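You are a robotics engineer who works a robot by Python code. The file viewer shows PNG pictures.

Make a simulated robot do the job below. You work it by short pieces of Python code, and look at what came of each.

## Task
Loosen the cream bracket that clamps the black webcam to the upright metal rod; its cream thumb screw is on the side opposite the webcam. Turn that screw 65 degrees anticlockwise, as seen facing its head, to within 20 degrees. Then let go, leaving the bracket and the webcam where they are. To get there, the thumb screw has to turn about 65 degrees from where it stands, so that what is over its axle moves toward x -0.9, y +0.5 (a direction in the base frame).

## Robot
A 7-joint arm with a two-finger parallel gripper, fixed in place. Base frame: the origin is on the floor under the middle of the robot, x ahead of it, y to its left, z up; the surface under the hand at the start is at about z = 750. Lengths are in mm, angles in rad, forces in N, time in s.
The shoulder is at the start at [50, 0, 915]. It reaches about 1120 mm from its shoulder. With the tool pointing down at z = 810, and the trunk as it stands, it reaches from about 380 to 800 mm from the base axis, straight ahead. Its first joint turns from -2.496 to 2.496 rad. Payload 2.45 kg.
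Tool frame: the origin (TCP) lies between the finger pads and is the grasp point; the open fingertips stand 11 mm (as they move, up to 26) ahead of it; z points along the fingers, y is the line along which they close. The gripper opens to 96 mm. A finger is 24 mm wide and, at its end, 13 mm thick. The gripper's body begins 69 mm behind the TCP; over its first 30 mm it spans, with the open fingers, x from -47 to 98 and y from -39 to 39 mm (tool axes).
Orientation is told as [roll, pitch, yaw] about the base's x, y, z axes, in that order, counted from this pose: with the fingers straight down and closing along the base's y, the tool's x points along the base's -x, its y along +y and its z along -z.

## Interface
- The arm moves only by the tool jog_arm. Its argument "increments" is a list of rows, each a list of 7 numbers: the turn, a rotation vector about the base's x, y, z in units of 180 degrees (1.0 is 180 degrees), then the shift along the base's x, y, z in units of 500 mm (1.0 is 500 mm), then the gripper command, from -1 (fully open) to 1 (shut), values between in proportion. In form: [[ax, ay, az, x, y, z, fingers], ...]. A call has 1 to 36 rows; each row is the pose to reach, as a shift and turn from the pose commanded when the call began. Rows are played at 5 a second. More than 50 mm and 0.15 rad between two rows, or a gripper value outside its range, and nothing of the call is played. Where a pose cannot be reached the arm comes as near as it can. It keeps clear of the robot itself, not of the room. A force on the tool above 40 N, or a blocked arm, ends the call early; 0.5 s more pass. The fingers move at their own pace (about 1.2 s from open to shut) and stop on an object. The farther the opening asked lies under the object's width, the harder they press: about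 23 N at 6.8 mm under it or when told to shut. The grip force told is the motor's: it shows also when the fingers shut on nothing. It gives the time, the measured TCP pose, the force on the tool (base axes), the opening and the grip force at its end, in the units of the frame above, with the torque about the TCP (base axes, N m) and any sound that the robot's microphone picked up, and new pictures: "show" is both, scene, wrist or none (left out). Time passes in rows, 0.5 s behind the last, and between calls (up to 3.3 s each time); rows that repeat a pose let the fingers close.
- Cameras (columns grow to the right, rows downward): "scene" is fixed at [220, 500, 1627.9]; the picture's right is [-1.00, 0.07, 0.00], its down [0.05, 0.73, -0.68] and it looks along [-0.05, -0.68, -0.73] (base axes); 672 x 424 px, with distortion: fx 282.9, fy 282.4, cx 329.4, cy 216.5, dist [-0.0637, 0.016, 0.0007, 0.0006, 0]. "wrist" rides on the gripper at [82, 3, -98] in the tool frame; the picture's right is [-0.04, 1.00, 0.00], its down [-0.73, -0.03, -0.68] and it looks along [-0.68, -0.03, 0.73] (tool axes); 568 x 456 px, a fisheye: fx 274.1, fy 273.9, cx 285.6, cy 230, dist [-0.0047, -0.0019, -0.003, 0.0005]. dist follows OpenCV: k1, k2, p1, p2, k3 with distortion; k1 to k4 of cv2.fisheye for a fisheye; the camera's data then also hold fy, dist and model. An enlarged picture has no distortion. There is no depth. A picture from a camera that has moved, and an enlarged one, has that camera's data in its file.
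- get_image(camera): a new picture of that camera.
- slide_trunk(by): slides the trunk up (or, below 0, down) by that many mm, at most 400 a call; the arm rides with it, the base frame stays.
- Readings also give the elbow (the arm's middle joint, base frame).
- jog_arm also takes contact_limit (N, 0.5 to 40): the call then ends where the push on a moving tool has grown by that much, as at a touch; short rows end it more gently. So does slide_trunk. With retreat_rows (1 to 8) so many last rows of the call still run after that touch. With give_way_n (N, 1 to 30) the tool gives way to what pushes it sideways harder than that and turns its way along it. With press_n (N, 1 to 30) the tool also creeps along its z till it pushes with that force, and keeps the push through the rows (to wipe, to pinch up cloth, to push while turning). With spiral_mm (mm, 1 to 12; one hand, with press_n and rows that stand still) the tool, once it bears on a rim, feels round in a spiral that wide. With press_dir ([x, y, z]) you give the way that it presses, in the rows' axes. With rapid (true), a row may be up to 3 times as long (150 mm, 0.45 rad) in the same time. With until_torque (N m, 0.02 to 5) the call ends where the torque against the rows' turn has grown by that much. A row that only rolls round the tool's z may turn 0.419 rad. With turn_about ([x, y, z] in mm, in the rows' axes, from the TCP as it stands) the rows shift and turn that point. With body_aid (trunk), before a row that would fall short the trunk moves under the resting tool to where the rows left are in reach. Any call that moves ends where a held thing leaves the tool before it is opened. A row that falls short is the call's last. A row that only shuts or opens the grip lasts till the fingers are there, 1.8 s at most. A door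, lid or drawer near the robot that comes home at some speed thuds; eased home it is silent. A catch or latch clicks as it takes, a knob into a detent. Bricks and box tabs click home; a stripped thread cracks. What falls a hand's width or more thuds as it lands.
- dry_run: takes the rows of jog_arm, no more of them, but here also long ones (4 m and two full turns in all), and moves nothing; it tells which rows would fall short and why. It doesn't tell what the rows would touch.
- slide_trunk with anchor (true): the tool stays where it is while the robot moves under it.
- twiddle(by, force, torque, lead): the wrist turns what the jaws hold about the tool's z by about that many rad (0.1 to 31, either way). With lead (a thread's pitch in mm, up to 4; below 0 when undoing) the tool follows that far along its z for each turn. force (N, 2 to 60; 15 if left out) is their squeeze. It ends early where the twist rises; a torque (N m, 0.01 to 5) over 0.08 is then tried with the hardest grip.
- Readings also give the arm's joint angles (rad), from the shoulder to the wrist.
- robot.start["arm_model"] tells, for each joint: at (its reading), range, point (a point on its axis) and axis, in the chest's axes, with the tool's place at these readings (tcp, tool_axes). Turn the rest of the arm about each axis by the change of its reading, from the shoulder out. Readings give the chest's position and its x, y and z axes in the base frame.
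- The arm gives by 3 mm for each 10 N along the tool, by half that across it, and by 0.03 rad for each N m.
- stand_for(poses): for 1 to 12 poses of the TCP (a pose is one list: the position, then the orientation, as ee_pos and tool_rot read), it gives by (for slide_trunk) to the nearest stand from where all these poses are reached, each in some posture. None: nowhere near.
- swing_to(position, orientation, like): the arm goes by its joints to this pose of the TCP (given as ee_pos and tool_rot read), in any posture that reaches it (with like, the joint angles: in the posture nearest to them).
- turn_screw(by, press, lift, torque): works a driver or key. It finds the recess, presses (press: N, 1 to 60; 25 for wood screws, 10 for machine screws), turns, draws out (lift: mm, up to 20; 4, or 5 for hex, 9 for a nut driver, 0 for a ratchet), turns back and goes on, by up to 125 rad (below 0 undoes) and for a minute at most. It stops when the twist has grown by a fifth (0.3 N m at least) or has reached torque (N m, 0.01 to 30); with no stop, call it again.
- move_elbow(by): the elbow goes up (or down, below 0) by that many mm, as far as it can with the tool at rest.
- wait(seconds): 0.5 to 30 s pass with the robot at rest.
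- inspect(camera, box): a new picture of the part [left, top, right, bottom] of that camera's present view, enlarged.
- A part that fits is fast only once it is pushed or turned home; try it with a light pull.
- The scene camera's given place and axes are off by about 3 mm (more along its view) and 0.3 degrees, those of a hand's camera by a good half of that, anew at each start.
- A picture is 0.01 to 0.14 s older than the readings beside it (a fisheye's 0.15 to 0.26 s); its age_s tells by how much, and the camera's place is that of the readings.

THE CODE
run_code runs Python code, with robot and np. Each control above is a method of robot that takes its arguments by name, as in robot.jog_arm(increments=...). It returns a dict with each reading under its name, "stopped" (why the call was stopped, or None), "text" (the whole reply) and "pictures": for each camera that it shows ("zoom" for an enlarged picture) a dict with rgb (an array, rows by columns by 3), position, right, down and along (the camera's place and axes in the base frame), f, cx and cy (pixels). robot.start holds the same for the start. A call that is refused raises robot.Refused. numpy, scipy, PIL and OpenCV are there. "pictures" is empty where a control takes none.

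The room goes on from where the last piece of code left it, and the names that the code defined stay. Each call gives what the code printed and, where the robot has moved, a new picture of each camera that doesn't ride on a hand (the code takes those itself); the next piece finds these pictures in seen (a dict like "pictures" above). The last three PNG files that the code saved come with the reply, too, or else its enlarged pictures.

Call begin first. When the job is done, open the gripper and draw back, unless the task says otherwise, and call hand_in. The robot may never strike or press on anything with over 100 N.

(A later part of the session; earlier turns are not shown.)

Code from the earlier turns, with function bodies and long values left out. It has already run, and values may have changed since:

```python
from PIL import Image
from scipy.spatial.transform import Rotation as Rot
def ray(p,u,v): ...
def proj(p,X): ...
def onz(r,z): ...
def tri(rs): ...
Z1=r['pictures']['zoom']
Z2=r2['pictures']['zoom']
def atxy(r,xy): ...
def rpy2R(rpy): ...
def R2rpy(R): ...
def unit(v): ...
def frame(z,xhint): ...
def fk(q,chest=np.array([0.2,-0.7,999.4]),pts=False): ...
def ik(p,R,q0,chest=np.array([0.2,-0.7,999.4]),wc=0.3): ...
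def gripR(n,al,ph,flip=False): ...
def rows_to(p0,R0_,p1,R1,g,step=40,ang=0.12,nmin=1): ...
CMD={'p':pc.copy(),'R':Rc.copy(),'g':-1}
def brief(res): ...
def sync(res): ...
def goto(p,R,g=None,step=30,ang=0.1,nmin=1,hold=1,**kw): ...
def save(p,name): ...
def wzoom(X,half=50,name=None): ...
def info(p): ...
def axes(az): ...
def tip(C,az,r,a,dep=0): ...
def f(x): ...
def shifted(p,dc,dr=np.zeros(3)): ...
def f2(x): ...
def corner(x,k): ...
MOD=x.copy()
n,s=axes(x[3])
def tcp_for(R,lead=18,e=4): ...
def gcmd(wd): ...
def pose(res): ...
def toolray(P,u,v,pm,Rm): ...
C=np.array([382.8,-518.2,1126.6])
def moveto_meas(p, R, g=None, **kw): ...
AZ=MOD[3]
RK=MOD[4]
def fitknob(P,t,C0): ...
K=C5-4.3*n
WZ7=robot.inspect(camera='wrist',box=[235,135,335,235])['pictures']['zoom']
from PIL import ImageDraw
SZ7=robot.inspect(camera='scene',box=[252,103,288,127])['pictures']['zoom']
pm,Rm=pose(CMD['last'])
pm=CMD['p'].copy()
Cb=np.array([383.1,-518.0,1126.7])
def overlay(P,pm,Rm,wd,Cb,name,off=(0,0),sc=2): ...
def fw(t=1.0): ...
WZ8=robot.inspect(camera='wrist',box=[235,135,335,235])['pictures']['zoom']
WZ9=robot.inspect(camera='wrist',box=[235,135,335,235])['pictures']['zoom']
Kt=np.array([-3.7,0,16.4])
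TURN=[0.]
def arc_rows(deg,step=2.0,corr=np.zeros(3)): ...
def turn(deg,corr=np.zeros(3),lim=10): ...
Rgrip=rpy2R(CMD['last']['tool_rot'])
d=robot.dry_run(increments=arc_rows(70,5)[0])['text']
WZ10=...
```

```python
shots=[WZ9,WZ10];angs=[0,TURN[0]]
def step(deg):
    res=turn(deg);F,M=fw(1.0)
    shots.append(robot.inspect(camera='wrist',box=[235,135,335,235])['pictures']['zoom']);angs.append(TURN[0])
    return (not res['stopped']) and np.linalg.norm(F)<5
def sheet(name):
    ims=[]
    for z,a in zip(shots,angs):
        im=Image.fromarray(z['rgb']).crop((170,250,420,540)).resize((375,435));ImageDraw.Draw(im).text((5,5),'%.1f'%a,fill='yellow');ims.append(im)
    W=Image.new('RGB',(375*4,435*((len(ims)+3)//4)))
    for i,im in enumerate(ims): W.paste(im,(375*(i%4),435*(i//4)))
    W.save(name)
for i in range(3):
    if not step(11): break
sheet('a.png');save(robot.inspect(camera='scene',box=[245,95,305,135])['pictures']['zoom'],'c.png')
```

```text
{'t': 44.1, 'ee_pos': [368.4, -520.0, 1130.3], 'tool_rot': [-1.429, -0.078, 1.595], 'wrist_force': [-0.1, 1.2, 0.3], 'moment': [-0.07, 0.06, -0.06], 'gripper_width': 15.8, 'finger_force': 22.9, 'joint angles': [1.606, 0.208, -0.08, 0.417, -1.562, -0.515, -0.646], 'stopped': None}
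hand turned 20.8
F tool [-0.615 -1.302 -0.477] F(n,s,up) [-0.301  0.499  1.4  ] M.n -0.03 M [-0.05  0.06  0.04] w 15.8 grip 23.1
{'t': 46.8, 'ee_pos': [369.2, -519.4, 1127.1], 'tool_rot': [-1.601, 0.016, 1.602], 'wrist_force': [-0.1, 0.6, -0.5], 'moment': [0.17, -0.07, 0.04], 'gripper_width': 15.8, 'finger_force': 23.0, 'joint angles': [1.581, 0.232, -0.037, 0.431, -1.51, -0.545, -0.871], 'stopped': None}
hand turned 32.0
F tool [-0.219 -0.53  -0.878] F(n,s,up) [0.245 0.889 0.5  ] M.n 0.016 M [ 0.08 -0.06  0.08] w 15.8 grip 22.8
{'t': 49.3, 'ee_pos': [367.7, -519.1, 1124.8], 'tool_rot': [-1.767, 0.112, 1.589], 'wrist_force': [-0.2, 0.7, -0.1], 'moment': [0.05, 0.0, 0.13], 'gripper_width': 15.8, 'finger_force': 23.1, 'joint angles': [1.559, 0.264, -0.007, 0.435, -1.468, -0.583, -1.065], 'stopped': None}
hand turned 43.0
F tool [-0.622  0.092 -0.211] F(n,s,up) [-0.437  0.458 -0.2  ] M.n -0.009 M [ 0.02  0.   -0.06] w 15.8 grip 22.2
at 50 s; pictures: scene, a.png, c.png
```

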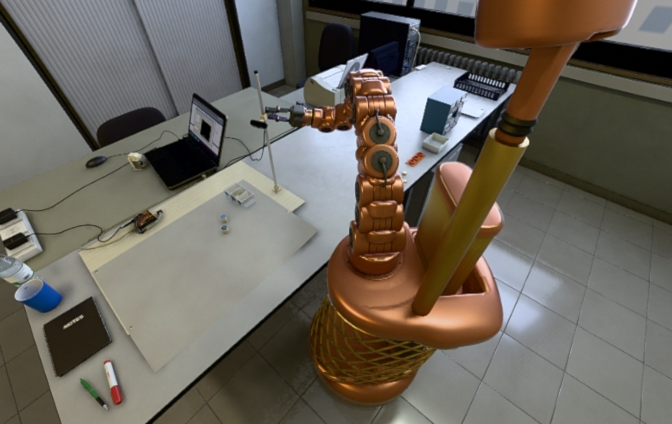

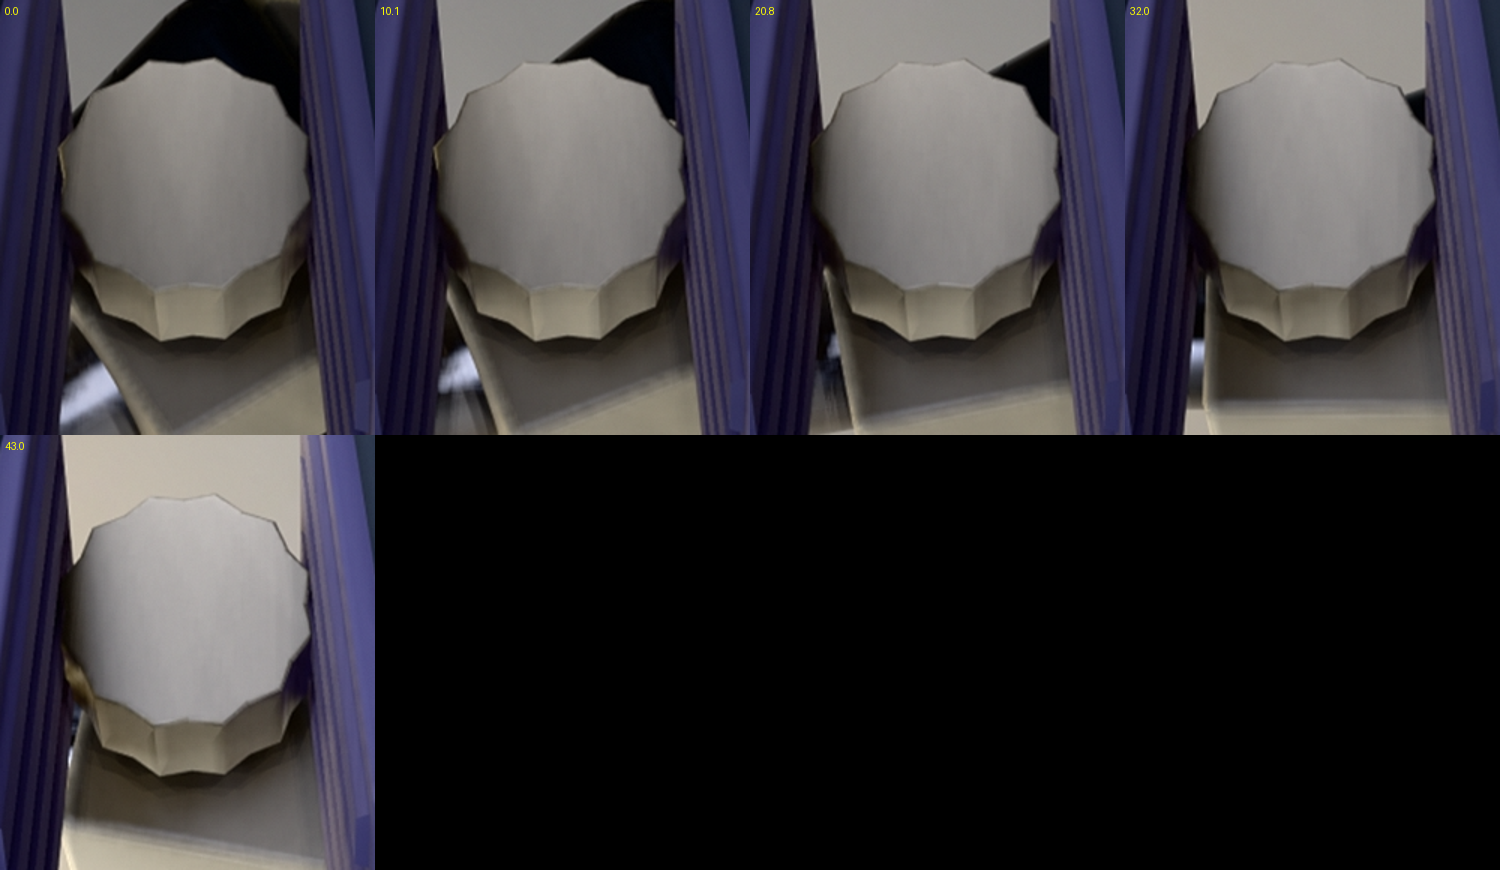

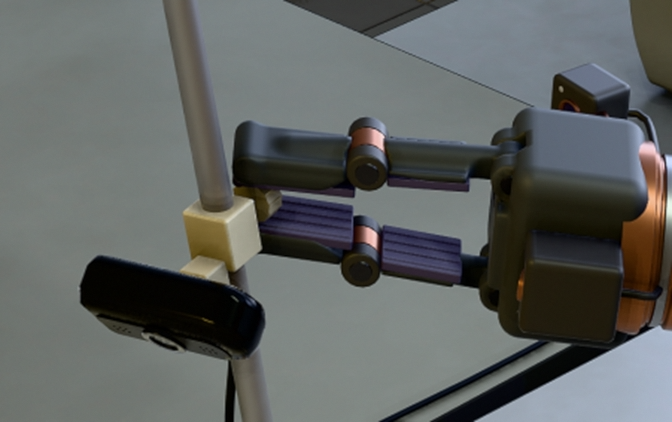

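```python
for i in range(2):
    if not step(11): break
sheet('a.png');save(robot.inspect(camera='scene',box=[245,95,305,135])['pictures']['zoom'],'c.png')
```

```text
{'t': 51.9, 'ee_pos': [369.7, -520.0, 1124.1], 'tool_rot': [-1.934, 0.203, 1.565], 'wrist_force': [0.6, 0.8, 0.1], 'moment': [-0.02, 0.03, 0.03], 'gripper_width': 15.8, 'finger_force': 23.0, 'joint angles': [1.532, 0.298, 0.012, 0.428, -1.433, -0.628, -1.218], 'stopped': None}
hand turned 53.8
F tool [-0.331 -0.386  0.037] F(n,s,up) [-0.307  0.276  0.3  ] M.n -0.008 M [-0.02  0.02  0.1 ] w 15.8 grip 23.4
{'t': 54.6, 'ee_pos': [371.2, -519.6, 1120.7], 'tool_rot': [-2.117, 0.29, 1.522], 'wrist_force': [1.1, 2.1, 4.4], 'moment': [-0.05, -0.03, 0.0], 'gripper_width': 15.8, 'finger_force': 22.7, 'joint angles': [1.323, 0.346, 0.213, 0.396, -1.618, -0.651, -1.34], 'stopped': None}
hand turned 65.1
F tool [-1.526 -2.988  3.186] F(n,s,up) [-2.906  0.068  3.6  ] M.n 0.032 M [-0.03 -0.02 -0.04] w 15.8 grip 22.8
at 56 s; pictures: scene, a.png, c.png
```

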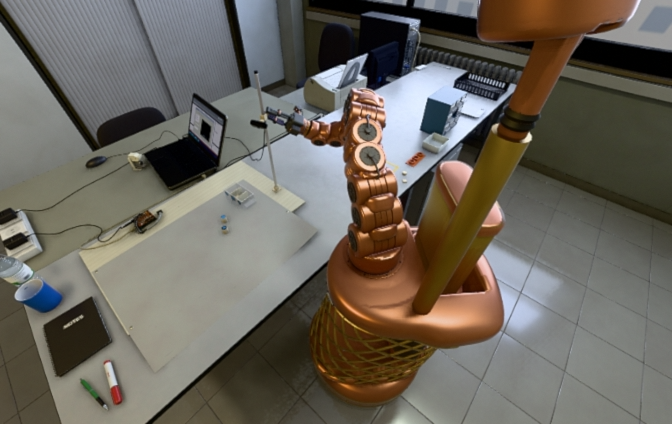

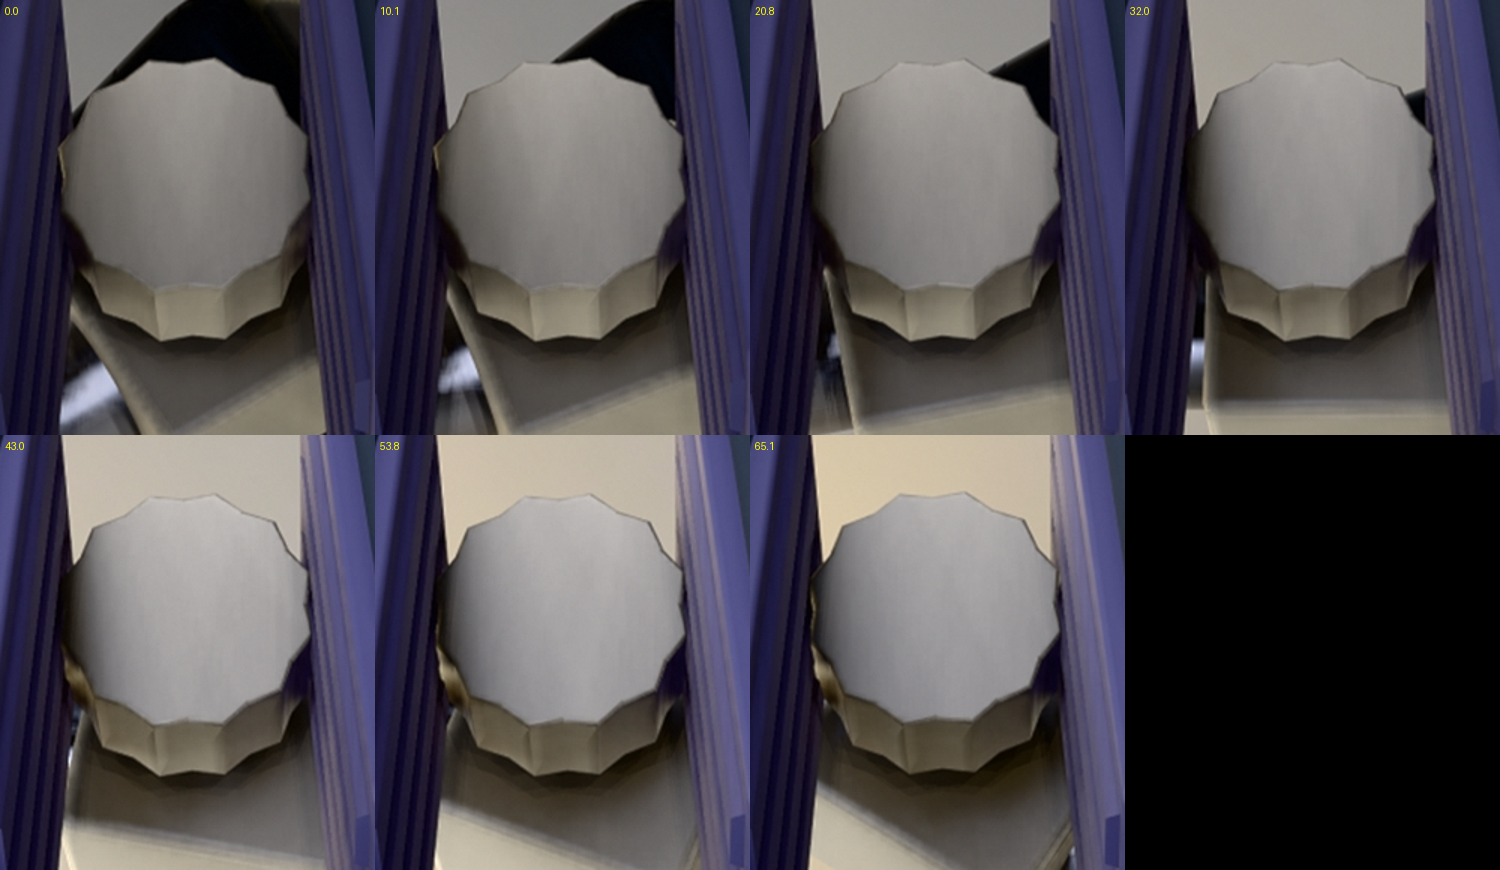

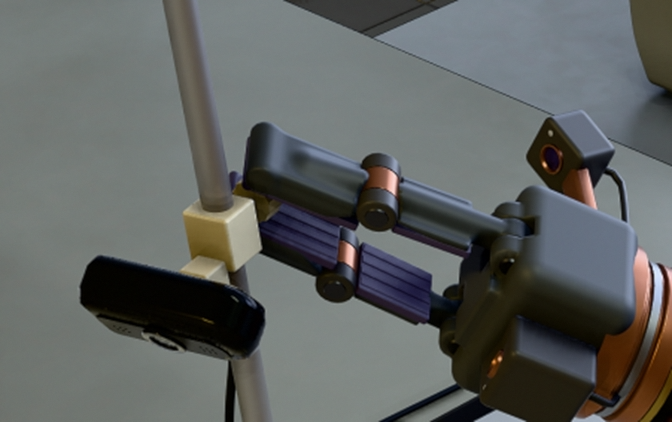

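```python
res=goto(CMD['p'],CMD['R'],g=gcmd(19),hold=3)
res=goto(CMD['p'],CMD['R'],g=gcmd(38),hold=3);fw(2)
WZ11=robot.inspect(camera='wrist',box=[235,135,335,235])['pictures']['zoom'];save(WZ11,'a.png')
save(robot.inspect(camera='scene',box=[245,95,305,135])['pictures']['zoom'],'c.png')
Rn=CMD['R'];pb=CMD['p']-45*Rn[:,2]
print(robot.dry_run(increments=rows_to(CMD['p'],Rn,pb,Rn,CMD['g'],step=5))['text'])
```

```text
{'t': 56.8, 'ee_pos': [371.0, -519.8, 1120.5], 'tool_rot': [-2.118, 0.287, 1.52], 'wrist_force': [-0.4, -0.1, -0.2], 'moment': [0.01, 0.0, -0.02], 'gripper_width': 18.9, 'finger_force': 0.0, 'joint angles': [1.325, 0.346, 0.213, 0.396, -1.616, -0.651, -1.342], 'stopped': None}
err 1.21 0.0049
{'t': 58.2, 'ee_pos': [371.0, -520.0, 1120.4], 'tool_rot': [-2.118, 0.287, 1.52], 'wrist_force': [0.0, 0.0, 0.7], 'moment': [-0.06, -0.01, 0.02], 'gripper_width': 38.0, 'finger_force': 0.1, 'joint angles': [1.323, 0.346, 0.213, 0.396, -1.616, -0.651, -1.34], 'stopped': None}
err 1.32 0.0049
F tool [ 0.334 -1.175 -0.915] F(n,s,up) [0.744 1.19  0.6  ] M.n -0.013 M [-0.01  0.02  0.01] w 38.0 grip 0.0
every row is in reach
at 60 s; pictures: scene, a.png, c.png
```

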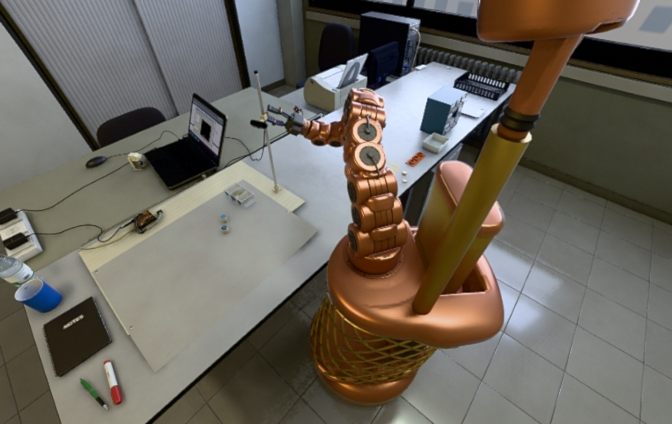

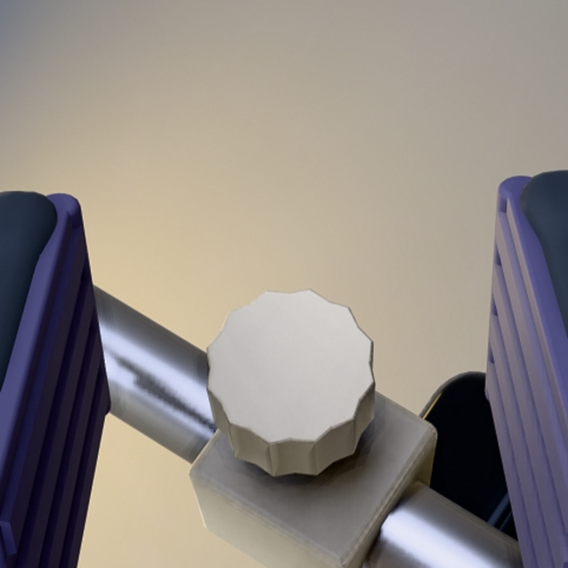

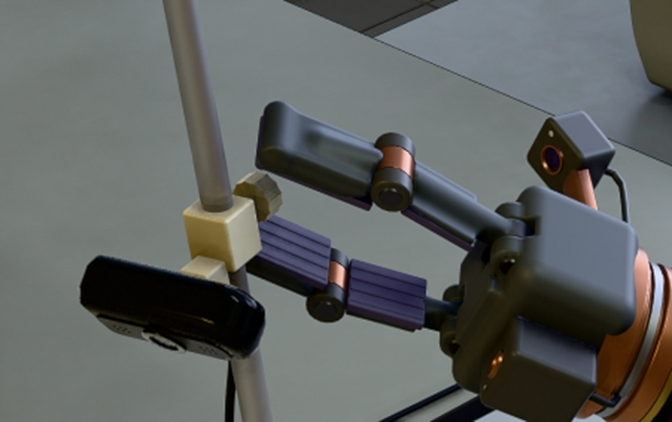

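```python
res=goto(pb,Rn,step=5,contact_limit=5)
Re=gripR(n,62,5);pe=K-125*Re[:,2]
rw=rows_to(CMD['p'],CMD['R'],pe,Re,CMD['g'],15,0.08);d=robot.dry_run(increments=rw)['text'];print(d)
if 'every row' in d and not res['stopped']:
    res=goto(pe,Re,step=15,ang=0.08)
    res=goto(pe,Re,g=-1,hold=4);fw(5)
    We,WZe=wzoom(C,26);save(WZe,'a.png')
    SE=robot.inspect(camera='scene',box=[235,100,290,140])['pictures']['zoom']
    Image.fromarray(np.hstack([Z2['rgb'],SE['rgb']])).save('b.png')
    SE1=robot.inspect(camera='scene',box=[210,60,330,210])['pictures']['zoom']
    Image.fromarray(np.hstack([Z1['rgb'],SE1['rgb']])).save('c.png')
```

```text
{'t': 62.8, 'ee_pos': [331.4, -526.0, 1098.2], 'tool_rot': [-2.118, 0.287, 1.52], 'wrist_force': [0.2, 0.5, -0.1], 'moment': [-0.02, -0.06, 0.01], 'gripper_width': 38.0, 'finger_force': 0.0, 'joint angles': [1.391, 0.361, 0.213, 0.387, -1.679, -0.668, -1.347], 'stopped': None}
err 1.99 0.0049
every row is in reach
{'t': 65.0, 'ee_pos': [259.4, -516.7, 1136.1], 'tool_rot': [-1.492, -0.042, 1.574], 'wrist_force': [0.2, 0.4, -0.3], 'moment': [-0.01, 0.02, 0.0], 'gripper_width': 38.0, 'finger_force': 0.0, 'joint angles': [1.7, 0.213, 0.073, 0.426, -1.866, -0.531, -0.735], 'stopped': None}
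err 1.75 0.0039
{'t': 67.0, 'ee_pos': [260.6, -516.8, 1135.5], 'tool_rot': [-1.494, -0.042, 1.576], 'wrist_force': [0.6, 0.8, 0.6], 'moment': [0.0, 0.0, 0.01], 'gripper_width': 95.8, 'finger_force': 0.1, 'joint angles': [1.698, 0.215, 0.073, 0.426, -1.866, -0.532, -0.737], 'stopped': None}
err 2.07 0.0053
F tool [-0.114 -0.279 -0.222] F(n,s,up) [0.005 0.224 0.3  ] M.n 0.008 M [ 0.04 -0.03  0.01] w 95.8 grip 0.1
at 72 s; pictures: scene, a.png, b.png, c.png
```

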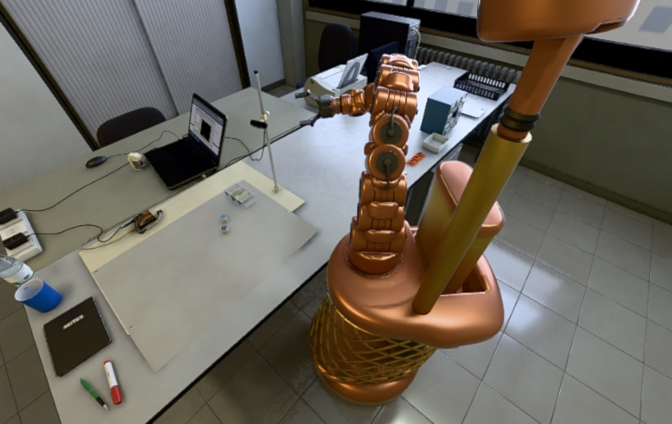

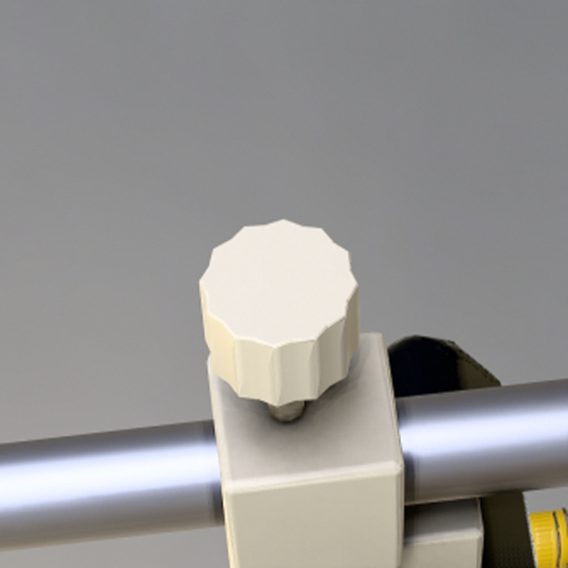

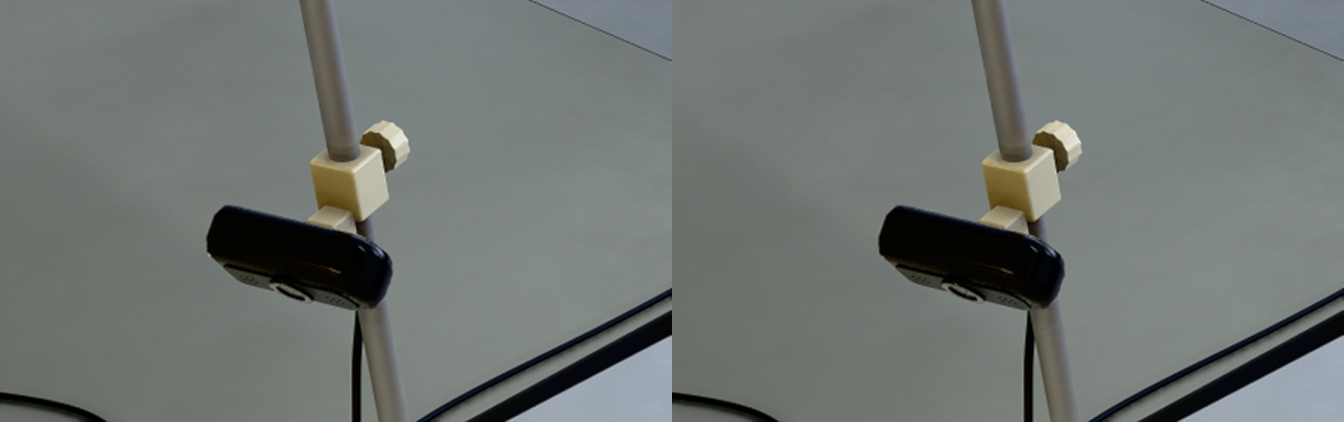

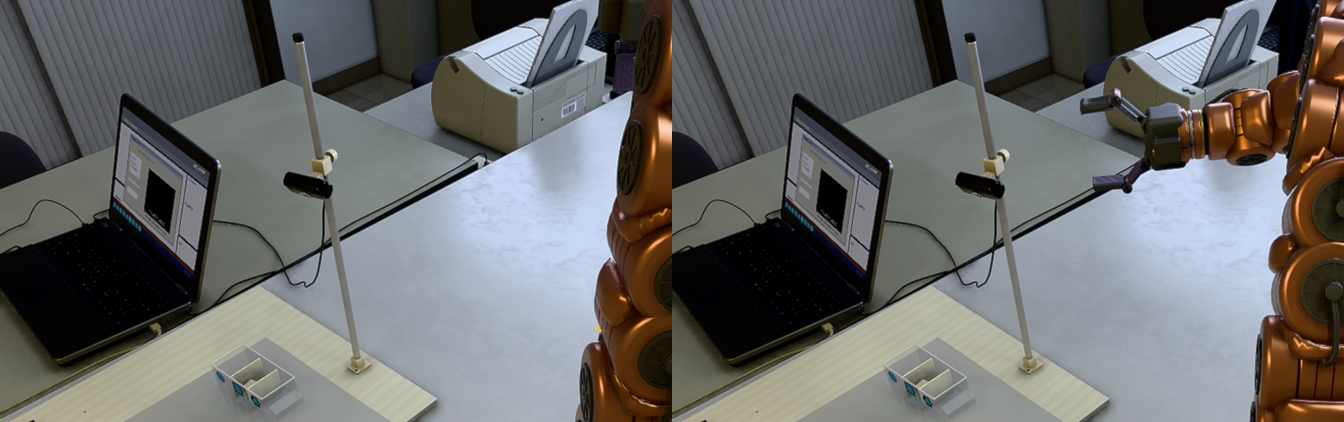

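```python
te=np.array([(283,219),(321,228),(349,251),(357,285),(345,318),(315,340),(275,347),(236,338),(208,314),(200,281),(213,248),(244,226)],float)
Ce,ae,ee=fitknob(WZe,te,C);print(Ce,ae%30,ee,'change mod 30:',(ae-15.1)%30)
```

```text
[ 383.238 -519.456 1127.511] 20.625119867452668 0.7815209709050774 change mod 30: 5.525119867452673
at 72 s; pictures: none, as the robot has not moved
```

Request:
hand_in()

```text
Handed in.
```

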